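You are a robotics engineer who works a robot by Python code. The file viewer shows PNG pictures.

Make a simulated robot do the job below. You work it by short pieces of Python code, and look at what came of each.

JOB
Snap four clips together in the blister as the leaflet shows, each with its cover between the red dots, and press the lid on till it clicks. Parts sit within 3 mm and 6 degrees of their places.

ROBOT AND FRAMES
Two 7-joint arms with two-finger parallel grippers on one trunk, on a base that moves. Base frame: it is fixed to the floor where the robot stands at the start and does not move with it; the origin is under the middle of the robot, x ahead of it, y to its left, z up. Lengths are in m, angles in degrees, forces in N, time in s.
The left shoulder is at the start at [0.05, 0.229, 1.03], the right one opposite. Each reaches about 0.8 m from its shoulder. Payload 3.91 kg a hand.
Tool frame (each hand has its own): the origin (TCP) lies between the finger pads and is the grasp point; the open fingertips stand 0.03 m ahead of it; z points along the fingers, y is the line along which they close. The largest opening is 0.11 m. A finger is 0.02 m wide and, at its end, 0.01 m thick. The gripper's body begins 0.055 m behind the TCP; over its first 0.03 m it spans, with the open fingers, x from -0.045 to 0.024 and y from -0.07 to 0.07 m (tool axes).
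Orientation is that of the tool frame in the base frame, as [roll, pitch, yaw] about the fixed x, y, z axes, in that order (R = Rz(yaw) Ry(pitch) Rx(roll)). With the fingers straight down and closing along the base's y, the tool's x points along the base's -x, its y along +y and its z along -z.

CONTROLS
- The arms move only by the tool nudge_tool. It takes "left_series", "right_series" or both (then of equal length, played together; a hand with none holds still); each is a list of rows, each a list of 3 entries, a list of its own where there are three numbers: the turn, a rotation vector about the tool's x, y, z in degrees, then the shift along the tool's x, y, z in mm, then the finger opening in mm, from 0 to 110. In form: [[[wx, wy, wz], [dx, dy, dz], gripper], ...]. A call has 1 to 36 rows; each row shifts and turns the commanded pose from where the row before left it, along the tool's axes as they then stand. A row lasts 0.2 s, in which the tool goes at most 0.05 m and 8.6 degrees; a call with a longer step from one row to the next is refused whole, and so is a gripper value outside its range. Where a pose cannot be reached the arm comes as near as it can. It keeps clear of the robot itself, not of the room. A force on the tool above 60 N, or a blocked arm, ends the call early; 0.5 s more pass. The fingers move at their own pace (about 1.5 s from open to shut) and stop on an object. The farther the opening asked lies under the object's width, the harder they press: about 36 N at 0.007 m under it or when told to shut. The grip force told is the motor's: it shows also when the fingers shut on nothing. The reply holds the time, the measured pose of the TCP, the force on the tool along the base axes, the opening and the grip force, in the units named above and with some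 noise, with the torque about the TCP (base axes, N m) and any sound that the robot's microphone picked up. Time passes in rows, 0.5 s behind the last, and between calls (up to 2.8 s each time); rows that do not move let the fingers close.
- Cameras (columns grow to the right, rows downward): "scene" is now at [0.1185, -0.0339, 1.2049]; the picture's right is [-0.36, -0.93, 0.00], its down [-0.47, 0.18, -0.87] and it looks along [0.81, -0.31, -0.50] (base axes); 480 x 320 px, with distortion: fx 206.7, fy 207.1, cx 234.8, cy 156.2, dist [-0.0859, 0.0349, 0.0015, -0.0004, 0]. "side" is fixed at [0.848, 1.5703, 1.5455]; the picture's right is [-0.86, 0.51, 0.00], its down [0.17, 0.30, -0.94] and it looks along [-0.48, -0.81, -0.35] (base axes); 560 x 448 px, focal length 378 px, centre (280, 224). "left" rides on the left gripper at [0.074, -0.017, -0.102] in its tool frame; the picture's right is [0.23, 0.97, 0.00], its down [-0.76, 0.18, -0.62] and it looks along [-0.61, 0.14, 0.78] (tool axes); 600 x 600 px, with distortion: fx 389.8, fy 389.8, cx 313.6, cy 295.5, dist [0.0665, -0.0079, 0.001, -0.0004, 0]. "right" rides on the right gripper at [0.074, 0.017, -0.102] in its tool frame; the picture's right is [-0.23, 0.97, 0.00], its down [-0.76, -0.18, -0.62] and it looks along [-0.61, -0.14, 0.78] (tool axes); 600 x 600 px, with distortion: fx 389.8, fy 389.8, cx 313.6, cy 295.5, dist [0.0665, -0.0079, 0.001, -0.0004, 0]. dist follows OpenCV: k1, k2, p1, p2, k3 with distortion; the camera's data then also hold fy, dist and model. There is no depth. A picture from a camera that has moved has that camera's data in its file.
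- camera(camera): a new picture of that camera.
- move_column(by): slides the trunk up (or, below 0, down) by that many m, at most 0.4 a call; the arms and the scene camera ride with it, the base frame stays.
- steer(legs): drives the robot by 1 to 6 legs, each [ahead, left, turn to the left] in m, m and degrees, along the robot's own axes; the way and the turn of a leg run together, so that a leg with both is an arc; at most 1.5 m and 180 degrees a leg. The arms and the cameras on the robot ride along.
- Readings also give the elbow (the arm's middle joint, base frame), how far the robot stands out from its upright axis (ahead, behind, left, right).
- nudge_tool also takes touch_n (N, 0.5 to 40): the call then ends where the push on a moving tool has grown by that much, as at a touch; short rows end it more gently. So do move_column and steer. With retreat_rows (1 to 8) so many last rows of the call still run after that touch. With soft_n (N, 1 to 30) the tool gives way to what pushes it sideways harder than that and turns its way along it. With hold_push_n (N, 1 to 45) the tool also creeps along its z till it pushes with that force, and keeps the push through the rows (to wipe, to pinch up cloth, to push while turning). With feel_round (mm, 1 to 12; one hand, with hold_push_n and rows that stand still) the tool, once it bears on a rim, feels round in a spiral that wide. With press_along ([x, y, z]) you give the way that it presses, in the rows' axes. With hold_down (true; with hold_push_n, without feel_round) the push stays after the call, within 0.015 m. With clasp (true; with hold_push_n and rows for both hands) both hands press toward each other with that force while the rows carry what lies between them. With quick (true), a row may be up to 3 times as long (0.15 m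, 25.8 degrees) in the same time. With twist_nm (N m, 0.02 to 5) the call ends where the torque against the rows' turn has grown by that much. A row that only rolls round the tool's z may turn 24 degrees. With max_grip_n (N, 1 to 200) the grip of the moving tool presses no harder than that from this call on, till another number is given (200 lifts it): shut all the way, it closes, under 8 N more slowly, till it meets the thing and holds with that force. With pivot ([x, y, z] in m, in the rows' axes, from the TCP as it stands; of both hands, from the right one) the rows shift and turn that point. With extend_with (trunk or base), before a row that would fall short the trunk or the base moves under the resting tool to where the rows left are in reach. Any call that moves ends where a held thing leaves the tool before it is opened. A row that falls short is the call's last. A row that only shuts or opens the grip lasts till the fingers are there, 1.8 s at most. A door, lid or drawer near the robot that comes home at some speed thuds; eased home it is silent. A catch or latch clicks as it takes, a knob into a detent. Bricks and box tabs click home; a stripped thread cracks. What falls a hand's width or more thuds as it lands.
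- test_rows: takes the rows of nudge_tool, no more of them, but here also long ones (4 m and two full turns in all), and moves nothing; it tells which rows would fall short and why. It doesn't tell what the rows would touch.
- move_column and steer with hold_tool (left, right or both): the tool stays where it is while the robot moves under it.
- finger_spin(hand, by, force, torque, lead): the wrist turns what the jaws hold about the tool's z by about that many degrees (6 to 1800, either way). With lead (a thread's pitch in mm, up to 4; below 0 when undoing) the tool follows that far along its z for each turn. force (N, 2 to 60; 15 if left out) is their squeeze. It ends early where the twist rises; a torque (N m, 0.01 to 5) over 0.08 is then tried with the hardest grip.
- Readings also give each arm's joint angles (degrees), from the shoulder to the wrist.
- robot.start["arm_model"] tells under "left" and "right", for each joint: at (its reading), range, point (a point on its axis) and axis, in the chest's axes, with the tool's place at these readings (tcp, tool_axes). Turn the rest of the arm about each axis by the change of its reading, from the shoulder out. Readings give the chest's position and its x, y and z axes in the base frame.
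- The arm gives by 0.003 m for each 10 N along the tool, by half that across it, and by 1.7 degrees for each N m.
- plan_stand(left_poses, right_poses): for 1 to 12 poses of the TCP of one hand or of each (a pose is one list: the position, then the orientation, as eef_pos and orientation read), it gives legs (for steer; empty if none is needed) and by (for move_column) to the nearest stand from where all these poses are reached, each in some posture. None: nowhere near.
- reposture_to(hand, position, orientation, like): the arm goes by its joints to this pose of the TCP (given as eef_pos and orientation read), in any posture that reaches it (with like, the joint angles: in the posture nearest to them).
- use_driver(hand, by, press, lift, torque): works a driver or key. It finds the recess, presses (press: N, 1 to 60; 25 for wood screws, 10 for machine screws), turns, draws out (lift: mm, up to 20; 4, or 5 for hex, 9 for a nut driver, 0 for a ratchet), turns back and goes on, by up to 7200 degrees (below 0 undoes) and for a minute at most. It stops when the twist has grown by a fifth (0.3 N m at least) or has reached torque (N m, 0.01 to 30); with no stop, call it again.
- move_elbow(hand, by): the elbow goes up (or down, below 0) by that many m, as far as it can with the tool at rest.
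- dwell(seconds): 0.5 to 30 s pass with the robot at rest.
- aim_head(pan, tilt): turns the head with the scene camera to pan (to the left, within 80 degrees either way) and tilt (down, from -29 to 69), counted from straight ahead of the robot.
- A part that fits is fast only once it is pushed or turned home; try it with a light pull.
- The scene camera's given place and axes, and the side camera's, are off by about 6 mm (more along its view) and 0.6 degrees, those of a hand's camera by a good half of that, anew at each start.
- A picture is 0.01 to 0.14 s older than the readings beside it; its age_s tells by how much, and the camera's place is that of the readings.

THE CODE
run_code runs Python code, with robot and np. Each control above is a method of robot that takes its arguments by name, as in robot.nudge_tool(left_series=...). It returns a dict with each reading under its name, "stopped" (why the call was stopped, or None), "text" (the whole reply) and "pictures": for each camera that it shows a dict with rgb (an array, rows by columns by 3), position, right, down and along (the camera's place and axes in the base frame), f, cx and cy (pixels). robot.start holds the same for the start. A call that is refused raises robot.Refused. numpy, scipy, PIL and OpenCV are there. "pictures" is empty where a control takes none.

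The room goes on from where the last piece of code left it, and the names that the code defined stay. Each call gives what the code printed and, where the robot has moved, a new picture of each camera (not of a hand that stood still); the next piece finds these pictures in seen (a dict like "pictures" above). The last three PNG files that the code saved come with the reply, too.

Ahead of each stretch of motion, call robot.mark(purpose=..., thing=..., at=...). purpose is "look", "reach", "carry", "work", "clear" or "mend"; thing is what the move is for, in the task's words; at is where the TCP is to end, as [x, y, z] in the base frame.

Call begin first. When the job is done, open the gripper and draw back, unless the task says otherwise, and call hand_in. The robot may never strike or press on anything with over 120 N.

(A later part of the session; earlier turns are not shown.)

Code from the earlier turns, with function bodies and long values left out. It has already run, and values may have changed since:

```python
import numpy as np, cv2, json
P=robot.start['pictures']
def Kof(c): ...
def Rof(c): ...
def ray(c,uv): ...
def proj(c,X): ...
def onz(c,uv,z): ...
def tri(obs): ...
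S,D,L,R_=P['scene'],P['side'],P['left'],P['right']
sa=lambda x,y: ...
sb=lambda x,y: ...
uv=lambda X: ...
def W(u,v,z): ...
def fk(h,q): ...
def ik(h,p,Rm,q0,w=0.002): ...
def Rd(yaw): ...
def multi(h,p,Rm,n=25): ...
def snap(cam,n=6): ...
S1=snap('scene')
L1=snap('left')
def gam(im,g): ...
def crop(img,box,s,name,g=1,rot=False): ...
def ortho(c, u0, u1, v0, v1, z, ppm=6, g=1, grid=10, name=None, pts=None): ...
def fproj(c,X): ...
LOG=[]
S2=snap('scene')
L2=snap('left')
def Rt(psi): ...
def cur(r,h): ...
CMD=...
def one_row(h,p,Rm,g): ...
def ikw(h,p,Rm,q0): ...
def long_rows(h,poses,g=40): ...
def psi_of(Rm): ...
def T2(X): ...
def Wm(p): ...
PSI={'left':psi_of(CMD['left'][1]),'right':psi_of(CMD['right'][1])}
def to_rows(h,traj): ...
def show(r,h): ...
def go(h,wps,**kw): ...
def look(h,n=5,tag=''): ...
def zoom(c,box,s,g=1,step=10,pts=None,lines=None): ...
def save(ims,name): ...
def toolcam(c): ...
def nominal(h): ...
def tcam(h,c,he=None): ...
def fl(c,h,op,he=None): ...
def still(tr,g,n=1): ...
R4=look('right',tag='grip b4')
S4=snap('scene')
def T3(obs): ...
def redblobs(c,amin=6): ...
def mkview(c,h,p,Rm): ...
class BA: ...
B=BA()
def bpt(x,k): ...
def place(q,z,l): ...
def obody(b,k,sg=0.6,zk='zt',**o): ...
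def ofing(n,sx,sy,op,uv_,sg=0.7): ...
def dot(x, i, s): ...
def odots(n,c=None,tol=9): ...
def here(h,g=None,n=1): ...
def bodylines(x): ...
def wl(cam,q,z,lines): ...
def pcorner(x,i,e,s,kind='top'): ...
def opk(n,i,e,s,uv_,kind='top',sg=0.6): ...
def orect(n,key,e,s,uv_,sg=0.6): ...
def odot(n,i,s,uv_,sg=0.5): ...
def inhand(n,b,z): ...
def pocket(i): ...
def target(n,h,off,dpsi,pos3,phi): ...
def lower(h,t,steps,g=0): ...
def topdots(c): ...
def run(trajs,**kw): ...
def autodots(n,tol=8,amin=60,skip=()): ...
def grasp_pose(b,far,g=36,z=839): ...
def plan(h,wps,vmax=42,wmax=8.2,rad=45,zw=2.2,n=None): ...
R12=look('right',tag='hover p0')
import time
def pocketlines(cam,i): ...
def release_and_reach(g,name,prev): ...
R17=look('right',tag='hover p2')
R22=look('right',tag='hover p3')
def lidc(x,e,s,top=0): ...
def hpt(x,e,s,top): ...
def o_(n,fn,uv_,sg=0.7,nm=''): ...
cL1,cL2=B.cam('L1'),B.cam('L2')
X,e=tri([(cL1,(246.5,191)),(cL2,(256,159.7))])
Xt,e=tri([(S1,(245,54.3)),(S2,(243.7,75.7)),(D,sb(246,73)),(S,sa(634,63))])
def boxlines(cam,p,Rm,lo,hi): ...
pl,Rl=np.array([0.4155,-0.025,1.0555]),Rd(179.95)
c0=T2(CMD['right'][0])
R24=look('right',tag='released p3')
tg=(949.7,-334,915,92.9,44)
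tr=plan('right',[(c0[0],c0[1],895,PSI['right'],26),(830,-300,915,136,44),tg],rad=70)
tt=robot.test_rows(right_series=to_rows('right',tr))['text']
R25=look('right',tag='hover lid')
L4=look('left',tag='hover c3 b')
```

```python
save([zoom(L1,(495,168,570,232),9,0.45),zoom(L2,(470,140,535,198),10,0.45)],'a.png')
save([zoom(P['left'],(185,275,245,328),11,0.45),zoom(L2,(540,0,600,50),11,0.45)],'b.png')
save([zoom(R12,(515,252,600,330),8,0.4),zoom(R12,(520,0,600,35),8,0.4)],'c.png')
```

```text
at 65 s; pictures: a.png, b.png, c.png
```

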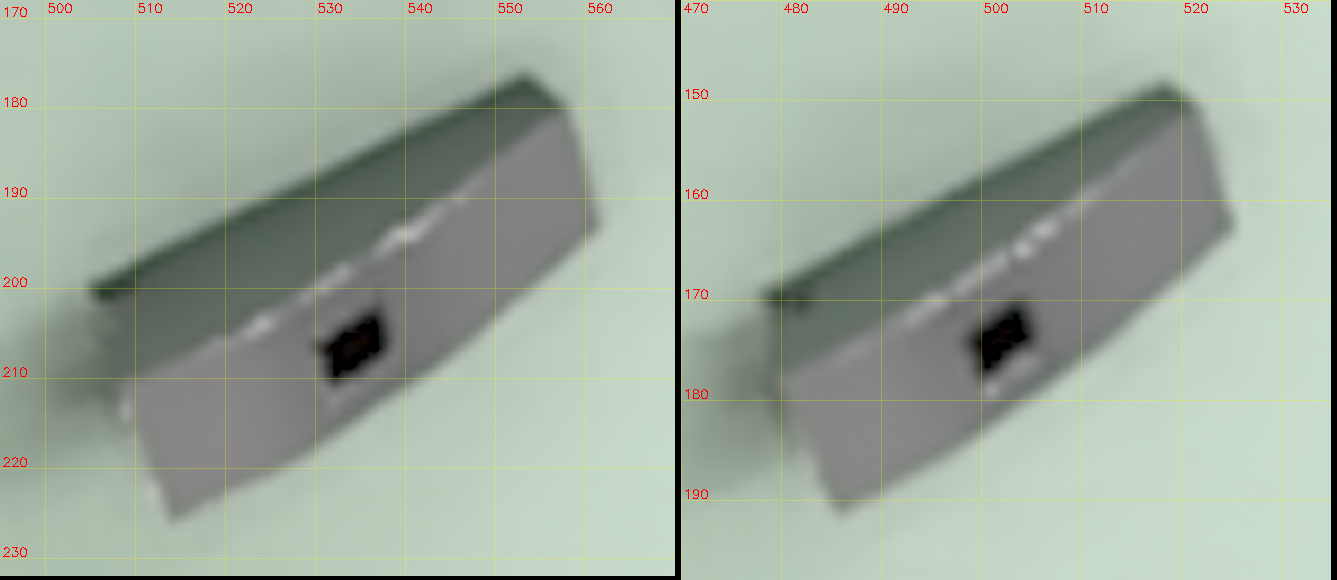

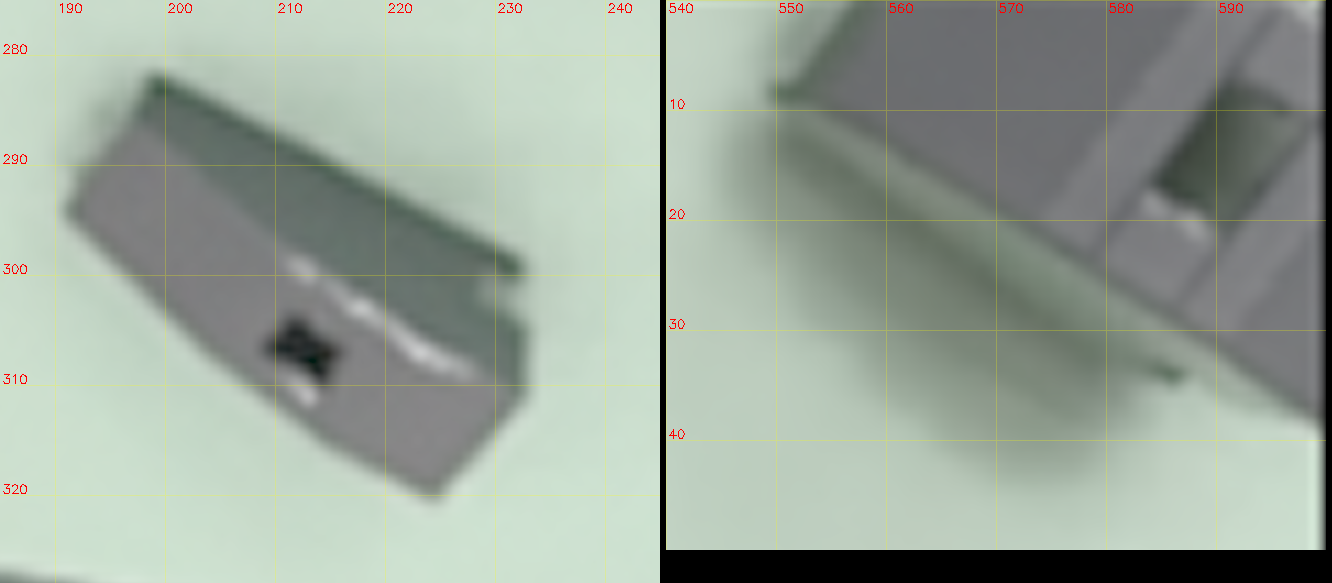

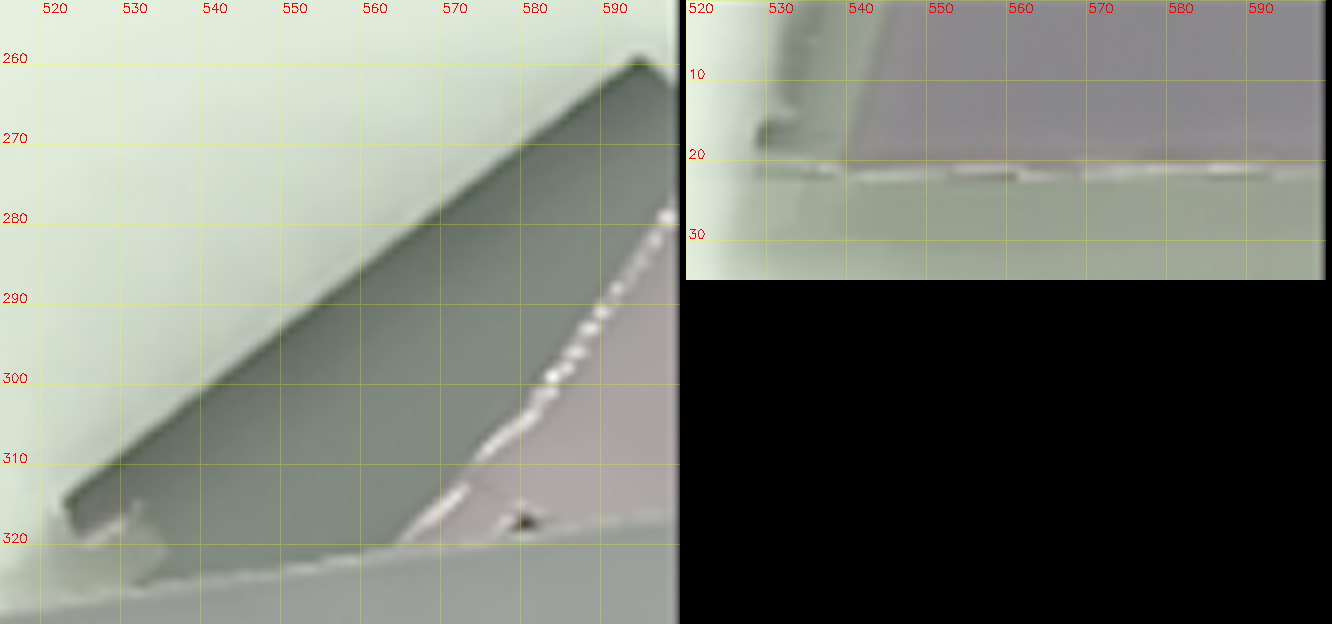

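```python
L0=dict(P['left']);mkview(L0,'left',[0.4152,-0.0252,1.0555],Rd(179.93))
B.view('L0',L0);B.view('L4',L4)
CN=['w','xn','zn','xf','hh','hw','zh','k2','T','zT','s']
B.add('cover',[8.5,30,8,30,3.5,3.5,20,8,22,18,20],[6]*11)
def cpt(x,k):
    w,xn,zn,xf,hh,hw,zh,k2,T,zT,s=x['cover']; kind,sg=k[:-1],(1 if k[-1]=='+' else -1)
    return {'N':(xn,sg*w,zn),'Nf':(xf,sg*w,0),'Ha':(hh,sg*hw,zh),'Hb':(-hh,sg*hw,zh),'Ea':(hh,sg*w,zh),'Eb':(-hh,sg*w,zh),'K':(-k2,sg*w,zh),'T':(-T,sg*w,zT),'F':(-s,sg*w,0)}[kind]
def ocov(b,n,d,sg=0.6,zk='zt'):
    for k,uv_ in d.items(): B.obs.append((n,'w',lambda x,k=k:place(x[b],x[zk][0],cpt(x,k)),uv_,sg,b+k))
B.add('c1',[650,68,255]);B.add('c2',[658,160,110]);B.add('c3',[720,160,112]);B.add('c4',[790,66,150])
ocov('c3','L4',{'N+':(340,112.3),'N-':(372.3,122.5),'Nf+':(339.3,108.3),'Nf-':(370.5,117.5),'Ha+':(336,169.3),'Ha-':(350,173.3),'Hb+':(332,184.7),'Hb-':(345.7,188.7),'Ea+':(326.7,166.7),'Ea-':(360.3,175.5),'Eb+':(321,182.3),'Eb-':(354.5,190.7),'T+':(310,212.7),'T-':(345,221.7),'F+':(312,193.5)})
ocov('c2','L4',{'N+':(217.7,17.7),'N-':(258.3,29.7),'Nf-':(259.7,27.3),'Ha+':(219.7,87.3),'Ha-':(238,92.3),'Hb+':(218,107.3),'Hb-':(236,112),'Ea+':(209.3,84.3),'Ea-':(249,95.5),'Eb+':(207,104.3),'Eb-':(247.7,115.3),'K+':(205,116.7),'K-':(246,127),'T+':(202.5,144),'T-':(244.5,154.5)})
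ocov('c1','L4',{'N+':(120.3,274),'N-':(95,258.3),'T+':(161.3,238.3),'T-':(128,215.5),'F+':(166.7,225.5),'F-':(137,203.3),'Hb+':(132.5,250),'Hb-':(121.5,243),'Ha+':(127.5,256),'Ha-':(116.3,249)})
ocov('c4','L4',{'N+':(309.5,310.3),'N-':(333,306.5),'Nf+':(309.3,301.3),'Nf-':(332.5,297.7),'Ea+':(315,343.5),'Ea-':(339.5,339.7)})
ocov('c4','L1',{'Nf+':(553.5,175.7),'N+':(558,180.3),'N-':(561.7,193.5),'F+':(504.7,199.5),'T+':(508.5,211),'T-':(514,226)})
ocov('c4','L2',{'Nf+':(518.3,148),'N+':(521.7,151),'N-':(525.3,163),'F+':(477.7,169.3),'T+':(480,178),'T-':(485.7,191.7)})
ocov('c4','R12',{'Nf+':(595,258.7),'F+':(522.7,314.3)})
ocov('c1','L0',{'Nf-':(198.7,281.3),'N-':(196.7,286.7),'N+':(190.7,294),'F-':(233,298.5),'T-':(233,311),'T+':(224.7,320.7)})
ocov('c1','L2',{'Nf+':(549.3,8.3),'N+':(553,9.5),'F+':(587.3,34.3)})
t0=time.time();B.solve(verbose=1.5);print(time.time()-t0)
print(dict(zip(CN,B.x['cover'].round(1))))
B.pr_('heleft','heright','zt','cover','c1','c2','c3','c4')
print(T2(B.tool('L4')[0]),psi_of(B.tool('L4')[1]),T2(CMD['left'][0]))
print([T2(cur(x,'left')[0]).round(1) for x in LOG[-8:]],np.mean([T2(cur(x,'left')[0]) for x in LOG],0),np.mean([psi_of(cur(x,'left')[1]) for x in LOG]))
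```

```text
R4 rms 1.22 [('b4nB0-', (0.0, 1.9)), ('b4nHH-', (-1.7, -1.2)), ('b4nHt+', (2.3, 0.9)), ('b4nHt-', (2.5, 1.6)), ('b4nP0-', (2.7, -0.3)), ('b4nP1+', (-3.2, 0.8))]
R3 rms 0.76 [('b3HH+', (-2.6, 0.7))]
R1 rms 0.59 [('b1At+', (1.7, -0.3))]
R2 rms 0.4 []
L1 rms 0.39 []
L2 rms 0.52 []
R6 rms 0.54 []
R7 rms 0.43 [('pk0+1+1floor', (0.9, -1.7))]
R8 rms 0.44 []
R9 rms 0.35 []
R10 rms 0.27 []
R11 rms 0.47 []
R12 rms 0.37 []
R13 rms 0.44 []
R17 rms 0.27 []
R18 rms 0.2 []
R22 rms 0.14 []
R23 rms 0.11 []
R15 rms 0.4 []
R20 rms 0.38 []
L4 rms 0.96 [('c3T+', (2.6, 0.8)), ('c3F+', (2.1, -1.3)), ('c2K+', (1.6, 0.1)), ('c2T+', (2.1, 0.7)), ('c2T-', (-2.3, -0.6)), ('c1T+', (-2.6, -0.7)), ('c1F-', (1.5, 0.7)), ('c1Hb+', (1.7, -0.7)), ('c1Hb-', (0.3, -2.1)), ('c1Ha+', (-0.7, 1.6)), ('c1Ha-', (-1.9, 0.4))]
L0 rms 0.67 []
99.0937888622284
{'w': np.float64(8.6), 'xn': np.float64(26.2), 'zn': np.float64(7.9), 'xf': np.float64(26.4), 'hh': np.float64(3.9), 'hw': np.float64(3.7), 'zh': np.float64(18.1), 'k2': np.float64(9.1), 'T': np.float64(21.0), 'zT': np.float64(19.5), 's': np.float64(17.7)}
heleft [-3.98 -0.75  0.3  -0.18 -0.    0.3 ] +- [0.4  0.32 0.57 0.08 0.09 0.06]
heright [-1.15 -1.31  0.28 -0.16  0.15 -0.03] +- [0.32 0.21 0.55 0.05 0.07 0.06]
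zt [799.73] +- [0.58]
cover [ 8.64 26.25  7.87 26.44  3.92  3.68 18.13  9.12 20.98 19.46 17.7 ] +- [0.07 0.15 0.36 0.18 0.07 0.09 0.37 0.2  0.17 0.39 0.24]
c1 [653.88  69.26 258.59] +- [0.39 0.41 0.33]
c2 [666.61 170.09 111.17] +- [0.43 0.44 0.31]
c3 [728.02 170.   109.23] +- [0.43 0.44 0.35]
c4 [792.39  70.97 135.7 ] +- [0.39 0.38 0.39]
[716.13210303 165.99245846 904.0112973 ] 111.70311926344324 [718. 166. 905.]
[array([716.2, 166.7, 903.7]), array([716.2, 166.7, 903.8]), array([716.3, 166.8, 903.8]), array([716.2, 166.7, 903.8]), array([716.2, 166.7, 903.7]), array([716.2, 166.7, 903.7]), array([716.2, 166.7, 903.8]), array([716.2, 166.7, 903.8])] [716.22764042 166.73623995 903.77391304] 111.69999999999997
at 65 s; pictures: none, as the robot has not moved
```

```python
def fastsolve(free,views,verbose=1.5):
    """solve only some parameters, with only the observations of some views"""
    o,v,ex=B.obs,B.views,B.extra
    B.obs=[a for a in o if a[0] in views];B.views={n:v[n] for n in views};B.extra=[]
    try: B.solve(verbose=verbose,free=free)
    finally: B.obs,B.views,B.extra=o,v,ex
B.add('cw',[9.0,9.0],[1,1])  # half width at the hole, at the tail
def cpt(x,k):
    w,xn,zn,xf,hh,hw,zh,k2,T,zT,s=x['cover']; w1,w2=x['cw']; kind,sg=k[:-1],(1 if k[-1]=='+' else -1)
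    return {'N':(xn,sg*w,zn),'Nf':(xf,sg*w,0),'Ha':(hh,sg*hw,zh),'Hb':(-hh,sg*hw,zh),'Ea':(hh,sg*w1,zh),'Eb':(-hh,sg*w1,zh),'K':(-k2,sg*w1,zh),'T':(-T,sg*w2,zT),'F':(-s,sg*w2,0)}[kind]
fastsolve(['cover','cw','c1','c2','c3','c4'],['L0','L1','L2','L4','R12'])
print(dict(zip(CN,B.x['cover'].round(1).tolist())));B.pr_('cw','c1','c2','c3','c4')
def coverlines(x):
    L_=[]
    for loop in(['N+','N-','Ea-','K-','T-','T+','K+','Ea+'],['Ha+','Ha-','Hb-','Hb+']):
        ps=[cpt(x,k) for k in loop];L_+=[(ps[i],ps[(i+1)%len(ps)]) for i in range(len(ps))]
    for s in '+-': L_+=[(cpt(x,'N'+s),cpt(x,'Nf'+s)),(cpt(x,'Nf'+s),cpt(x,'F'+s))]
    return L_
CMD['left']=[Wm((716.15,166.3,903.9)),Rt(111.7),42.];PSI['left']=111.7
def cover_pose(b,g=36,z=833.5):
    q=B.x[b]; gp=place(q,0,(4,0,0)); return (gp[0],gp[1],z,q[2],g)
g=cover_pose('c3');print(g)
tr=plan('left',[(g[0],g[1],865,g[3],36),g],vmax=32)
print(tr.round(1),robot.test_rows(left_series=to_rows('left',tr))['text'])
robot.mark(purpose="reach",thing="first clip cover",at=list(Wm(g[:3])))
r=run({'left':tr})
L5=look('left',tag='at c3');B.view('L5',L5)
save(zoom(L5,(230,110,420,320),5,0.45,lines=wl(B.cam('L5'),B.x['c3'],B.x['zt'][0],coverlines(B.x))),'a.png')
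```

```text
L1 rms 0.33 []
L2 rms 0.53 [('c1F+', (-2.2, 0.5))]
R12 rms 0.36 []
L4 rms 0.61 [('c3F+', (0.7, -1.9)), ('c1Hb+', (1.9, -0.5)), ('c1Hb-', (0.4, -1.9)), ('c1Ha+', (-0.6, 1.7)), ('c1Ha-', (-1.8, 0.6))]
L0 rms 0.41 []
{'w': 8.1, 'xn': 26.2, 'zn': 8.0, 'xf': 26.4, 'hh': 3.9, 'hw': 3.7, 'zh': 18.2, 'k2': 9.1, 'T': 21.1, 'zT': 19.1, 's': 17.5}
cw [8.72 9.53] +- [0.09 0.1 ]
c1 [653.98  69.19 258.68] +- [0.1  0.17 0.26]
c2 [666.65 170.11 110.96] +- [0.07 0.11 0.23]
c3 [728.   169.98 109.3 ] +- [0.1  0.11 0.27]
c4 [792.5   71.17 136.44] +- [0.15 0.17 0.36]
(np.float64(726.6758764579057), np.float64(173.75767343745142), 833.5, np.float64(109.30454783152521), 36)
[[717.7 167.4 898.2 111.3  36. ]
 [720.8 169.6 886.7 110.6  36. ]
 [724.4 172.1 872.4 109.8  36. ]
 [726.3 173.5 858.1 109.4  36. ]
 [726.7 173.8 845.1 109.3  36. ]
 [726.7 173.8 836.9 109.3  36. ]
 [726.7 173.8 833.5 109.3  36. ]] every row is in reach
left t 66.9 pos [726.  173.6 833.5] psi 109.6 tilt [0.3 0.2] | cmd [726.7 173.8 833.5] 109.3 | F [-0.4 -0.7  0.5] M [0. 0. 0.] open 36.3 grip 0.1 q [79.8, 66.7, -93.9, 114.6, 80.8, -80.0, -22.0] stopped: None
   >> left joints allow a turn about the tool's z of: [150.0, -190.0]
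at 67 s; pictures: scene, left, side, a.png
```

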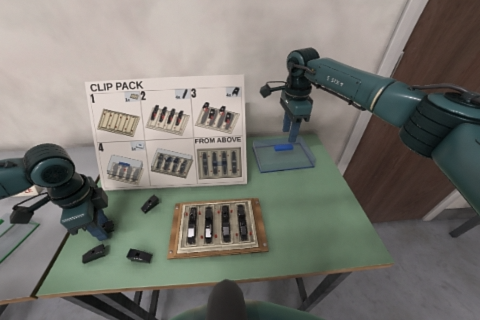

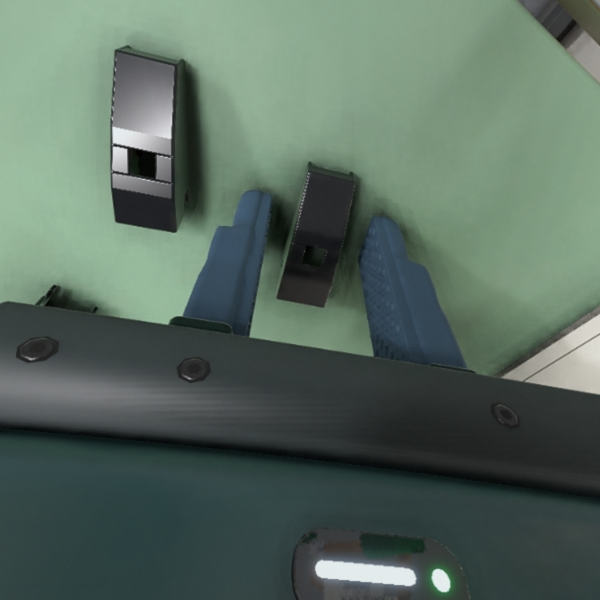

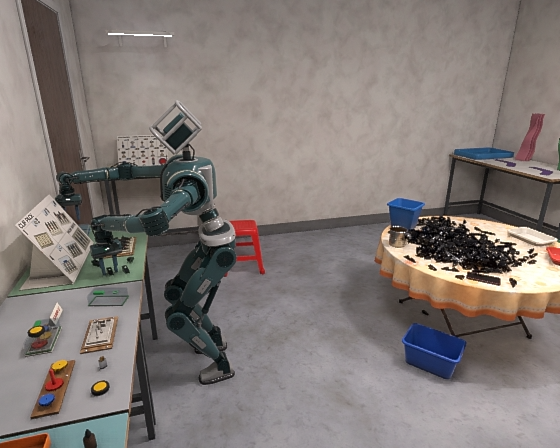

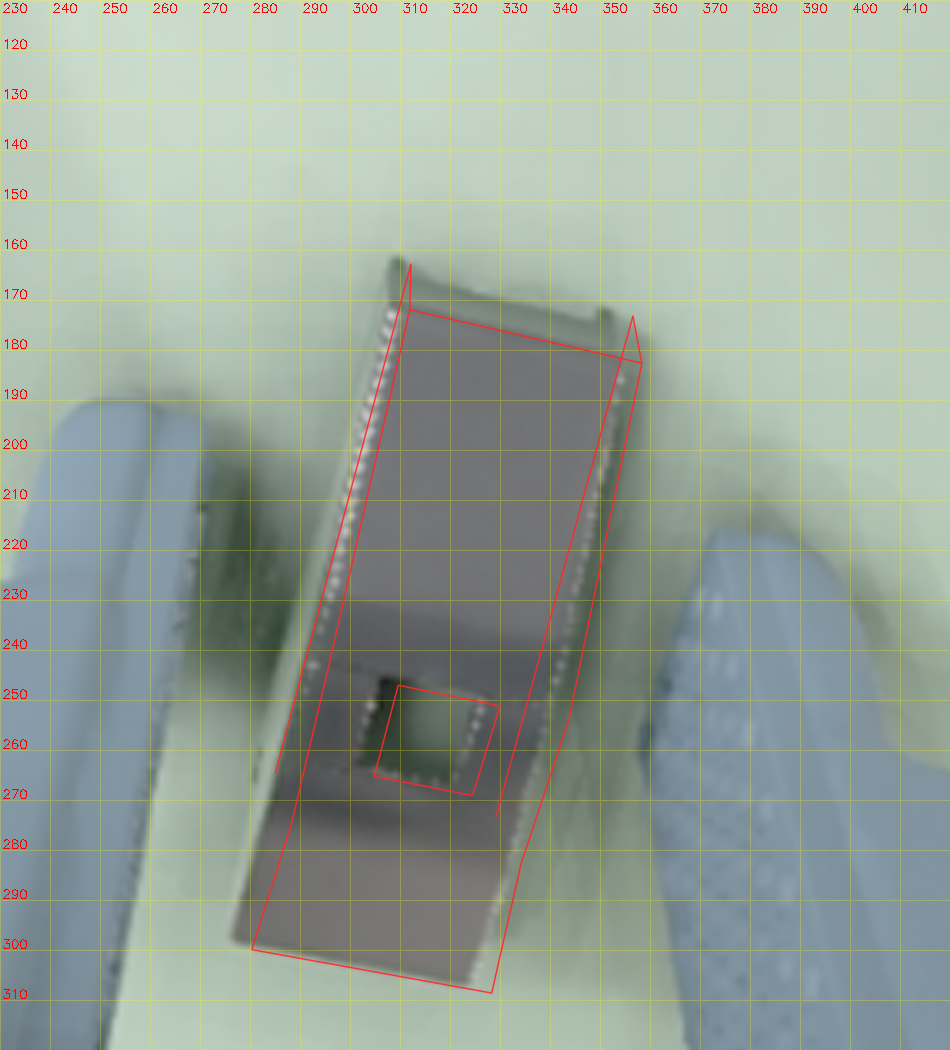

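```python
r=run({'left':here('left',0)},max_grip_n=24)
L6=look('left',tag='c3 gripped');B.view('L6',L6)
save([zoom(L6,(260,150,380,320),6,0.45),zoom(L5,(100,35,200,240),5,0.45)],'a.png')
```

```text
left t 68.1 pos [727.1 173.8 833.6] psi 109.6 tilt [0.3 0.2] | cmd [726.7 173.8 833.5] 109.3 | F [-0.1  0.4  0.2] M [-0.    0.01 -0.02] open 17.6 grip 21.2 q [79.7, 66.6, -93.8, 114.6, 80.8, -80.0, -21.8] stopped: None
   >> left_mean force: [-0.08, -0.14, -0.07]
   >> right_mean force: [0.02, -0.09, -0.09]
   >> left joints allow a turn about the tool's z of: [150.0, -190.0]
at 68 s; pictures: scene, left, side, a.png
```

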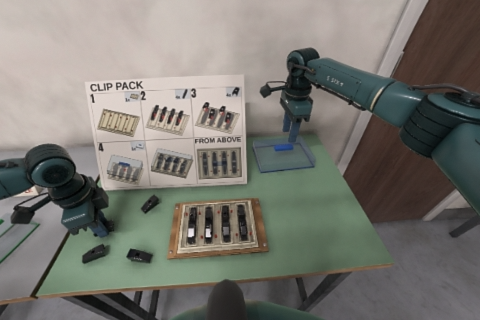

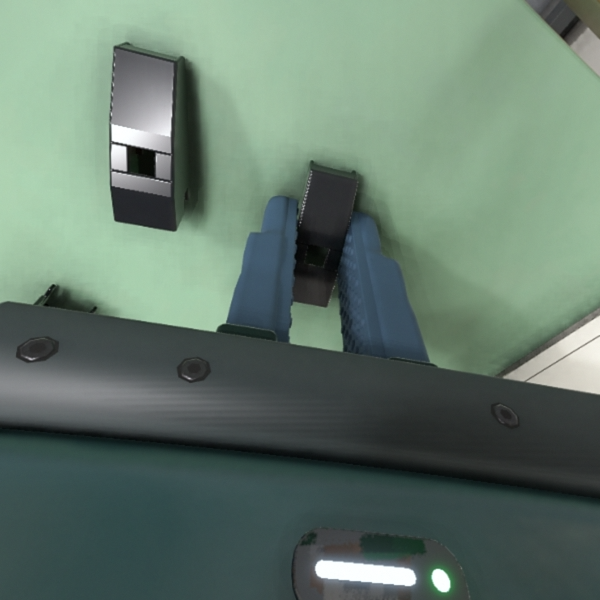

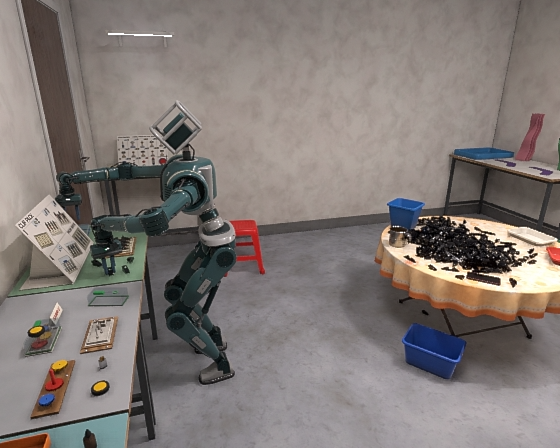

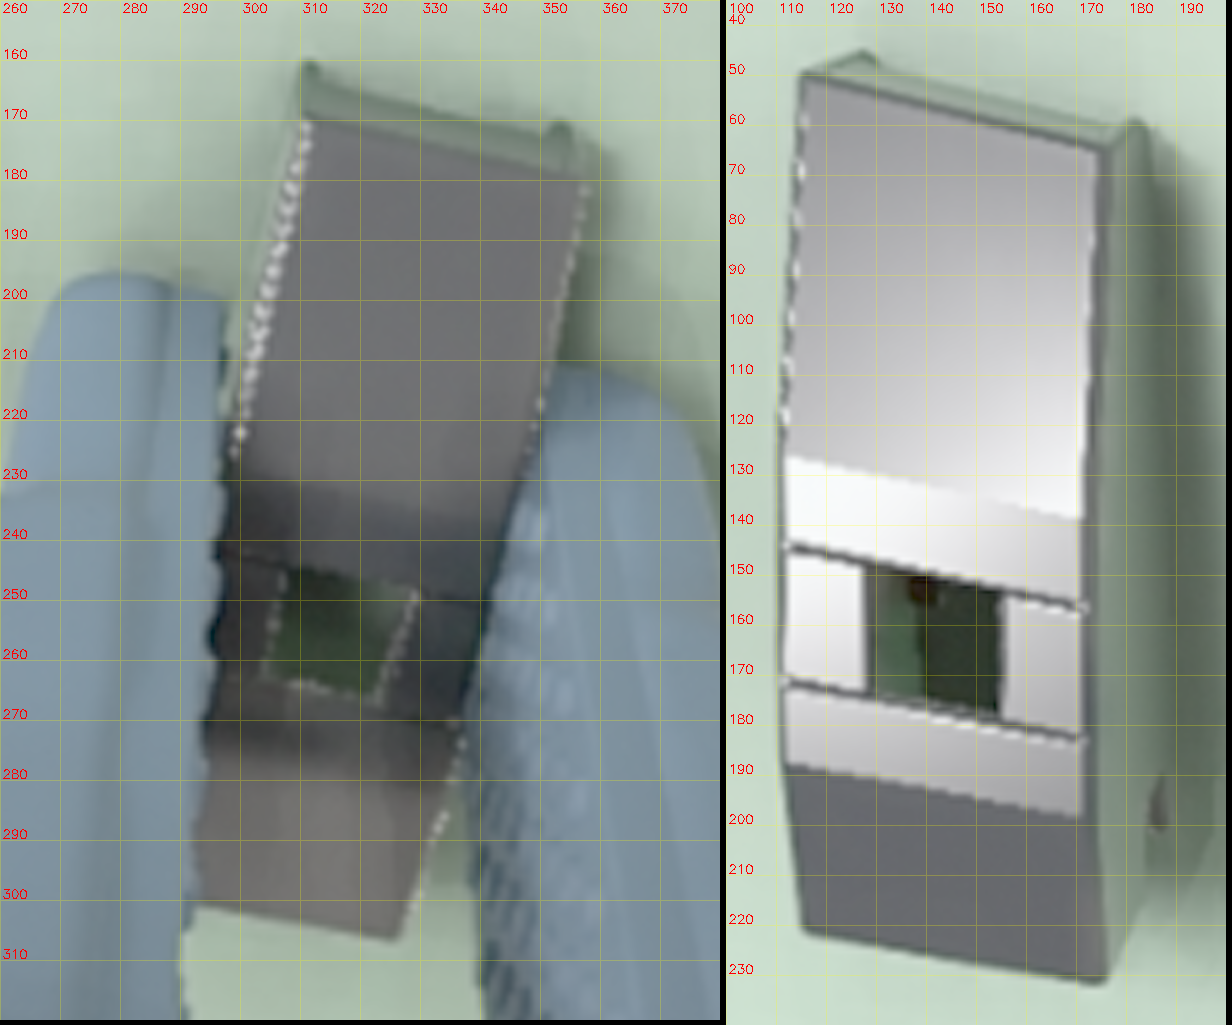

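```python
ocov('c3','L5',{'Nf+':(308,161.3),'Nf-':(352.5,171.7),'N+':(308,170),'N-':(355,180),'Ha+':(305.5,245),'Ha-':(327,249.5),'Hb+':(301,263.3),'Hb-':(321.5,267),'T+':(276,298.3),'T-':(324.3,307),'F+':(280.5,267)})
ocov('c2','L5',{'N+':(114.7,49.3),'N-':(177,65),'Nf-':(183,58.7),'Ea+':(111,143.7),'Ea-':(174,157.3),'Eb+':(111,171),'Eb-':(174,183.7),'K+':(111,187.5),'K-':(174,199),'T+':(114.7,221.5),'T-':(176,232.3),'Ha+':(127.3,147.5),'Ha-':(155.7,153.5),'Hb+':(127.5,174),'Hb-':(155.5,179.5)})
B.add('c3g',B.x['c3'].copy())
ocov('c3g','L6',{'Nf+':(310.3,160.3),'Nf-':(355,170.5),'N+':(310.3,169.5),'N-':(358,179.5),'Ha+':(307.5,244.5),'Ha-':(329.3,248.7),'Hb+':(303,262.7),'Hb-':(323.5,266.5),'T-':(326.7,306.8)})
fastsolve(['cover','cw','c1','c2','c3','c4','c3g','vL4','vL5','vL6','heleft'],['L0','L1','L2','L4','R12','L5','L6'])
print(dict(zip(CN,B.x['cover'].round(1).tolist())));B.pr_('heleft','cw','c2','c3','c3g')
print(inhand('L6','c3g',B.x['zt'][0]),T2(B.tool('L6')[0]))
tg=(740,-44.8,878,-0.5,0)
c0=T2(CMD['left'][0])
tr=still(plan('left',[(c0[0],c0[1],890,PSI['left'],0),(tg[0],tg[1],890,tg[3],0),tg]),0)
tt=robot.test_rows(left_series=to_rows('left',tr))['text'];print(len(tr),tt); assert 'every row' in tt
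robot.mark(purpose="carry",thing="first clip cover",at=list(Wm(tg[:3])))
r=run({'left':tr})
L7=look('left',tag='hover cover p0');B.view('L7',L7)
save(zoom(L7,(150,20,600,370),3.2,0.7,step=20,lines=sum([pocketlines(B.cam('L7'),i) for i in range(4)],[])),'a.png')
```

```text
L1 rms 0.37 []
L2 rms 0.53 [('c1F+', (-2.0, 0.7))]
R12 rms 0.42 []
L4 rms 0.65 [('c2Ea+', (-1.5, -0.4)), ('c1Hb+', (2.2, -0.5)), ('c1Hb-', (0.1, -2.2)), ('c1Ha+', (-0.4, 1.9)), ('c1Ha-', (-2.1, 0.4))]
L0 rms 0.47 []
L5 rms 0.88 [('c3F+', (1.0, -2.5)), ('c2Ea+', (-2.8, 0.1)), ('c2K+', (2.9, -0.5)), ('c2Hb+', (2.1, -0.1))]
L6 rms 0.35 []
{'w': 8.1, 'xn': 26.3, 'zn': 7.6, 'xf': 26.6, 'hh': 4.0, 'hw': 3.8, 'zh': 17.8, 'k2': 9.3, 'T': 21.1, 'zT': 18.7, 's': 17.9}
heleft [-4.01 -0.76  0.42 -0.19 -0.    0.31] +- [0.2  0.2  0.18 0.03 0.03 0.03]
cw [8.92 9.57] +- [0.07 0.07]
c2 [666.7  169.93 110.84] +- [0.23 0.24 0.16]
c3 [727.84 169.91 109.19] +- [0.24 0.24 0.18]
c3g [728.98 170.57 109.26] +- [0.56 0.52 0.26]
(array([-3.59564813,  0.20447838, 33.90188522]), np.float64(-0.3313380561738768)) [727.71820639 173.85257099 833.64024165]
21 every row is in reach
left t 72.8 pos [740.4 -45.8 877.1] psi 359.5 tilt [ 0.  -0.1] | cmd [740.  -44.8 878. ] -0.5 | F [ 0.6  1.2 -0.4] M [-0.03 -0.03 -0.03] open 17.5 grip 21.4 q [86.8, 30.0, -93.3, 108.0, 85.9, -86.2, -102.6] stopped: None
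   >> left joints allow a turn about the tool's z of: [70.0, -270.0]
at 73 s; pictures: scene, left, side, a.png
```

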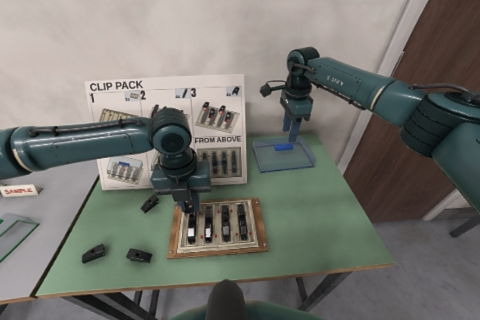

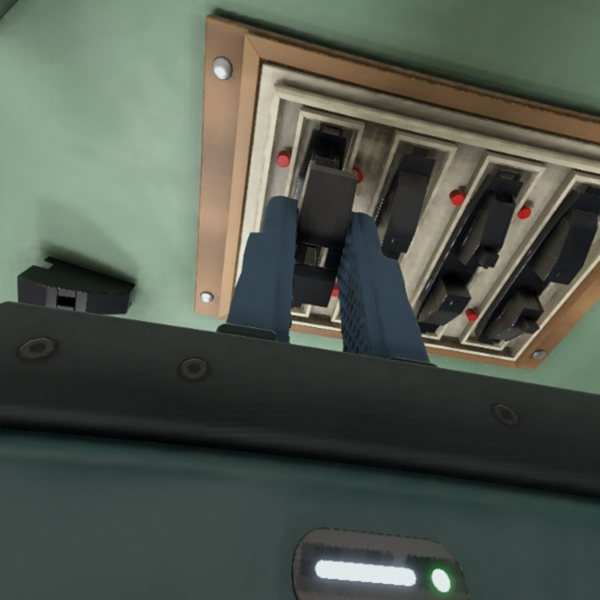

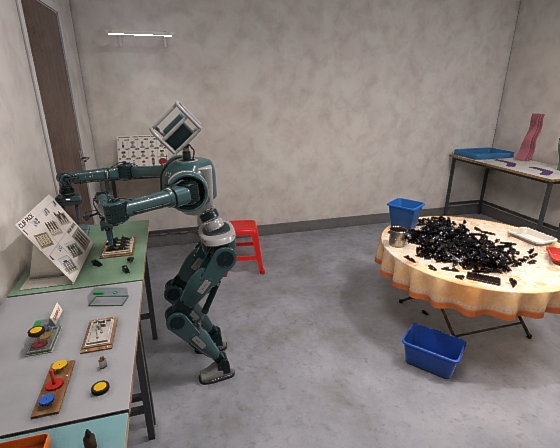

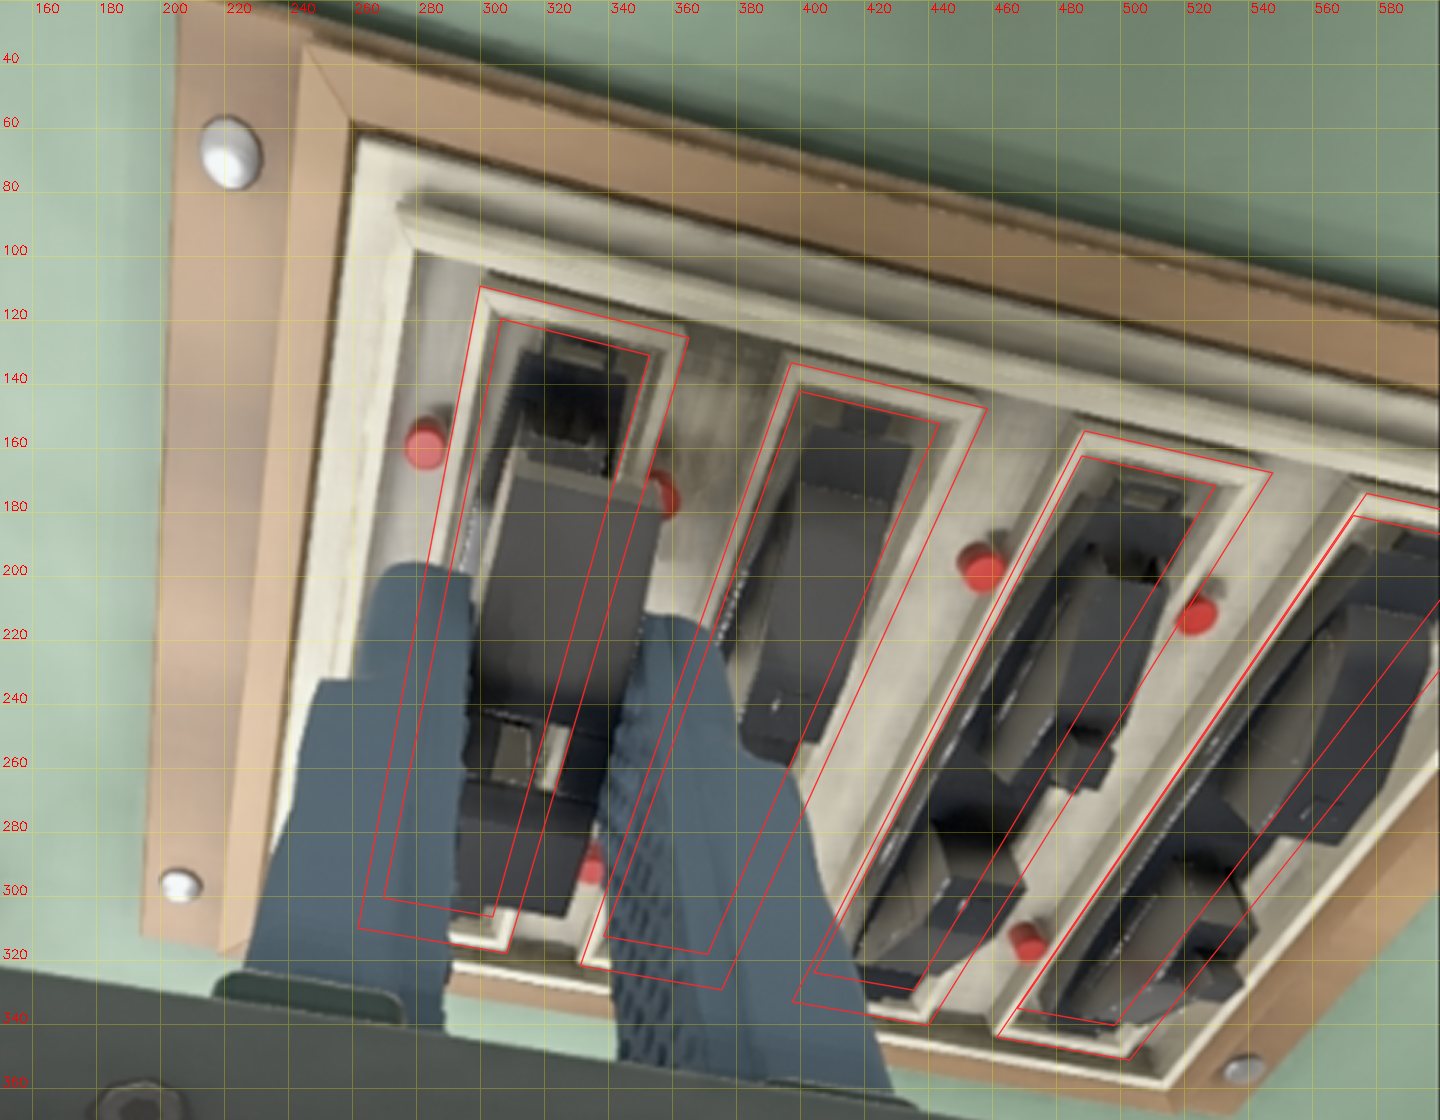

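```python
print(topdots(L7))
save([zoom(L7,(270,90,375,200),7,0.5),zoom(L7,(280,230,350,330),7,0.5)],'a.png')
save([zoom(L7,(385,125,555,280),5,0.5),zoom(L7,(425,300,555,370),5,0.7)],'b.png')
save([zoom(R17,(470,50,590,310),4.5,0.45),zoom(R22,(375,0,450,270),4.5,0.45)],'c.png')
```

```text
[(282.4, 160.7, 91), (359.1, 175.7, 35), (457.3, 199.6, 87), (524.1, 213.8, 86), (334.7, 292.6, 33), (471.8, 317.5, 49)]
at 73 s; pictures: a.png, b.png, c.png
```

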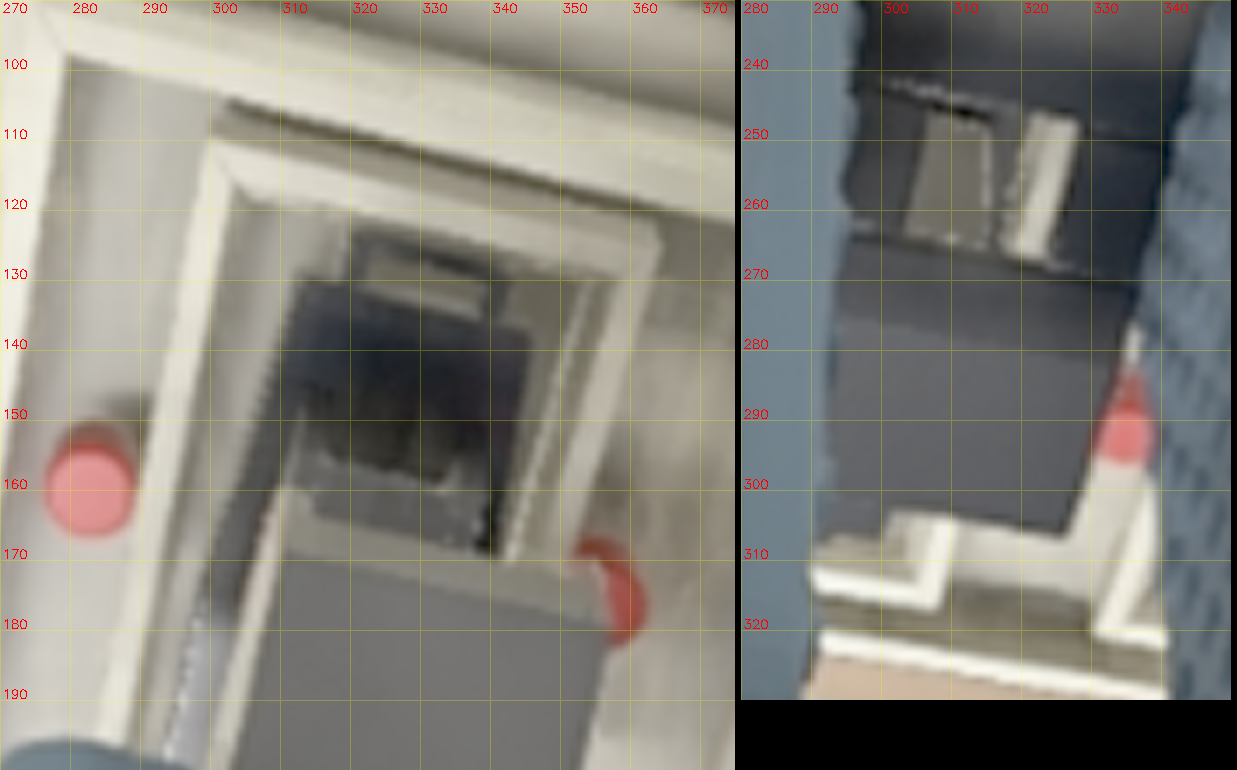

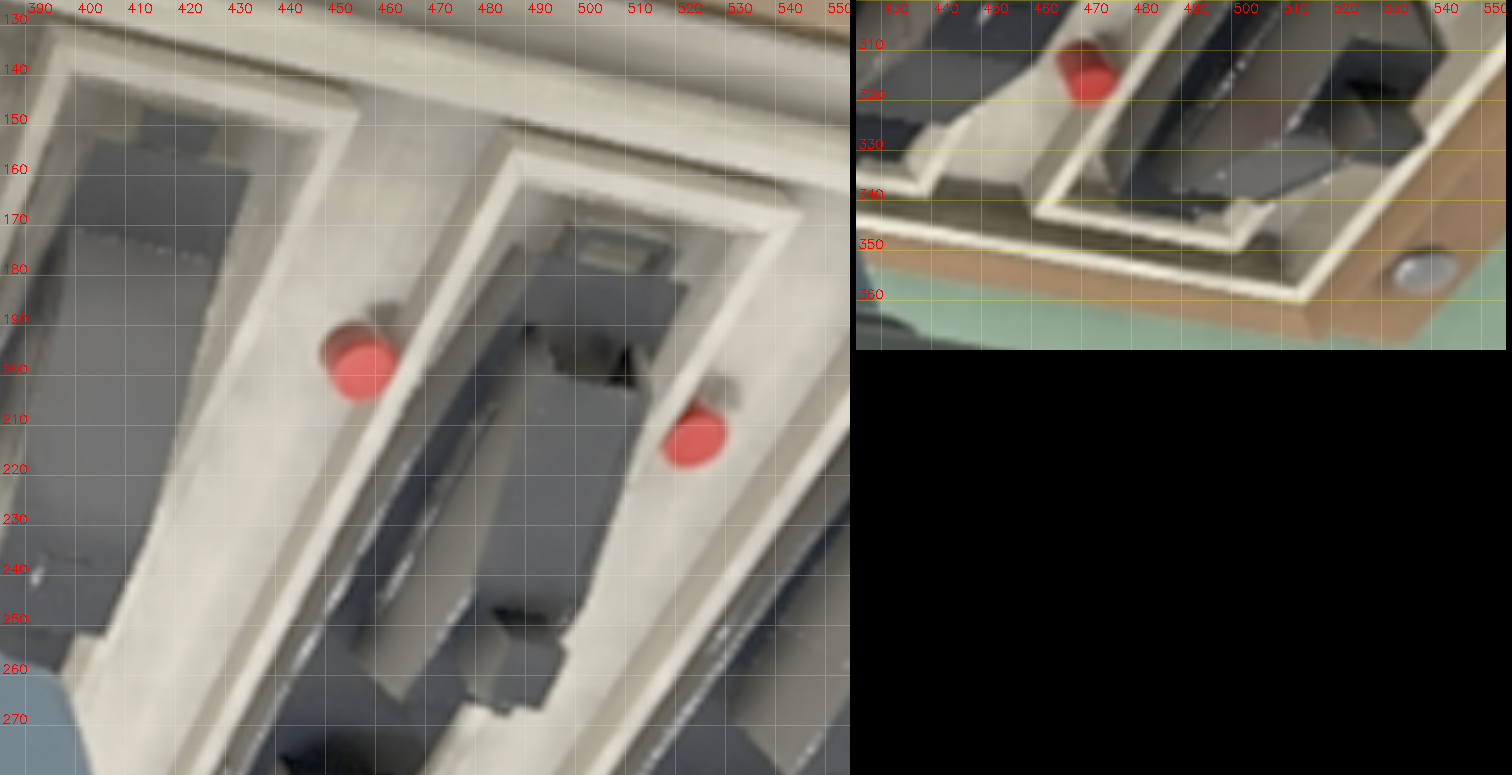

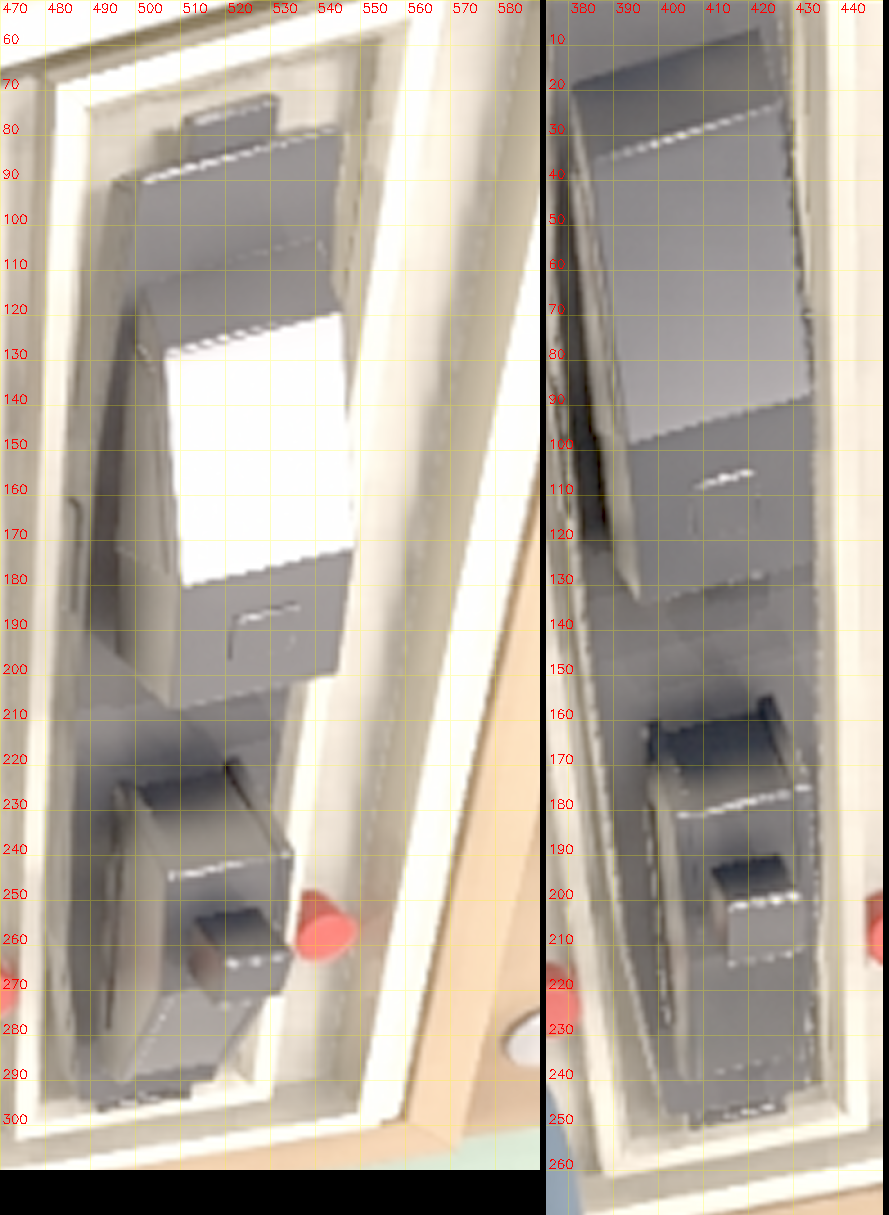

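```python
for a in [(0,1,1,(300,109.5)),(0,1,-1,(364.5,124.5)),(0,-1,-1,(308,317.3)),(1,-1,1,(330,320.3)),(1,1,1,(397,134)),(1,1,-1,(457.3,147.7)),(2,1,1,(488,155)),(2,1,-1,(545.7,168)),(2,-1,-1,(439.5,339.5)),(3,-1,1,(460,343)),(3,-1,-1,(502,350.3))]: opk('L7',*a)
orect('L7','rim',1,1,(279.5,97.7));orect('L7','scr',1,1,(222,68),1);orect('L7','scr',-1,1,(206.3,296.7));orect('L7','scr',-1,-1,(539,354))
for a in [(0,1,(282.7,160.5)),(2,1,(457.5,199.3)),(2,-1,(524,212.7)),(3,1,(472,317.3))]: odot('L7',*a)
for i in (0,2,3):
    c_,ph=pocket(i);B.add('p%d'%i,[c_[0],c_[1],ph])
def ob(b,n,d):
    for k,p in d.items(): obody(b,k,zk='zs2',**{n:p})
ob('p0','L7',{'At+':(312.3,130),'At-':(346,137.5)})
ob('p0','R17',{'Bt-':(502,90),'Bt+':(546,78.5),'HH-':(508,207.5),'HH+':(545,199.5),'P0-':(520,264.5),'P0+':(534.5,262),'P1-':(518.5,273),'P1+':(532.5,270.5),'At+':(517.5,289.5)})
ob('p2','L7',{'At+':(493.5,176),'At-':(522.5,182),'P1-':(498.5,255.5),'P0-':(493.3,267),'P1+':(487,253)})
ob('p2','R22',{'HH-':(396,134),'HH+':(434.5,126),'P0-':(415.5,201.7),'P0+':(431,199),'P1-':(415.5,214),'P1+':(431,211.3)})
ob('s2','L7',{'Bt-':(403.5,153),'Bt+':(435,159.7)})
B.view('R24',R24);print(autodots('R24'))
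ob('p3','R24',{'At+':(242,36),'At-':(287.7,23.5),'HH+':(292.5,226),'HH-':(327,218.5),'P1+':(277.5,149),'P1-':(296,144.7),'P0+':(281.5,168.5),'P0-':(300.5,164.5),'Bt+':(314.5,287.5),'Bt-':(345.5,281.5)})
for a in [(3,-1,-1,(212,12.5)),(3,1,-1,(303.5,298)),(2,1,1,(454.5,270.5)),(2,1,-1,(391.5,281))]: opk('R24',*a)
fastsolve(['heleft','vL7','vL4','vL5','vL6','vL1','vL2','vL0','vR24','vR17','vR22','p0','p2','p3','s2','zs2','c1','c2','c3','c4','c3g','cover'],['L0','L1','L2','L4','L5','L6','L7','R12','R9','R17','R22','R24'])
B.pr_('heleft','p0','s2','p2','p3','zs2','cover','body');print([pocket(i) for i in range(4)])
off,dps=inhand('L6','c3g',B.x['zt'][0]);print(off,dps,T2(B.tool('L7')[0]),psi_of(B.tool('L7')[1]))
PEG=(B.x['body'][6]+B.x['body'][7])/2
pg=place(B.x['p0'],B.x['zs2'][0],(PEG,0,B.x['body'][2]))
t=target('L7','left',off,dps,pg,B.x['p0'][2]);print(pg,t)
```

```text
[(1, -1, 1.03), (2, 1, 1.08), (3, 1, 1.05), (3, -1, 1.04)]
L1 rms 0.37 []
L2 rms 0.53 [('c1F+', (-2.0, 0.7))]
R9 rms 0.35 []
R12 rms 0.42 []
R17 rms 0.72 [('p0P0+', (0.8, -1.7)), ('p0P1-', (-0.1, 1.7)), ('p0P1+', (1.1, 1.6))]
R22 rms 0.66 [('p2P0+', (0.2, -1.5)), ('p2P1-', (0.4, 1.6))]
L4 rms 0.65 [('c2Ea+', (-1.5, -0.4)), ('c1Hb+', (2.2, -0.5)), ('c1Hb-', (0.1, -2.2)), ('c1Ha+', (-0.4, 1.9)), ('c1Ha-', (-2.1, 0.4))]
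L0 rms 0.47 []
L5 rms 0.89 [('c3F+', (1.0, -2.5)), ('c2Ea+', (-2.8, 0.1)), ('c2K+', (2.9, -0.5)), ('c2Hb+', (2.1, -0.1))]
L6 rms 0.35 []
L7 rms 0.48 []
R24 rms 0.43 []
heleft [-3.94 -0.76  0.31 -0.19 -0.01  0.29] +- [0.24 0.24 0.24 0.07 0.07 0.04]
p0 [ 7.1963e+02 -4.5260e+01 -5.4000e-01] +- [0.13 0.14 0.15]
s2 [718.84 -84.01 179.58] +- [0.07 0.06 0.11]
p2 [ 7.1725e+02 -1.2471e+02 -2.7000e-01] +- [0.11 0.13 0.27]
p3 [ 717.87 -164.44  179.46] +- [0.1  0.11 0.14]
zs2 [809.84] +- [0.13]
cover [ 8.09 26.32  7.66 26.56  3.96  3.83 17.8   9.31 21.11 18.78 17.88] +- [0.05 0.11 0.26 0.13 0.04 0.05 0.25 0.13 0.13 0.26 0.21]
body [46.1   6.75  5.45  7.94  6.23 19.33 14.29 20.13  2.86 25.82] +- [0.]
[(array([718.58991304, -44.90846992]), np.float64(-0.5427951520859232)), (array([718.21190048, -84.80911525]), np.float64(179.45720484791408)), (array([ 717.83388791, -124.70976059]), np.float64(-0.5427951520859232)), (array([ 717.45587534, -164.61040592]), np.float64(179.45720484791408))]
[-3.57244249  0.25040041 33.8823773 ] -0.31324270087429795 [740.8306285  -45.74906082 877.97844442] 359.5183711108077
(np.float64(736.8377930577957), np.float64(-45.417127042613124), np.float64(815.2909246936873)) [ 7.39693981e+02 -4.41964802e+01  8.49182440e+02 -2.41321118e-01]
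at 73 s; pictures: none, as the robot has not moved
```

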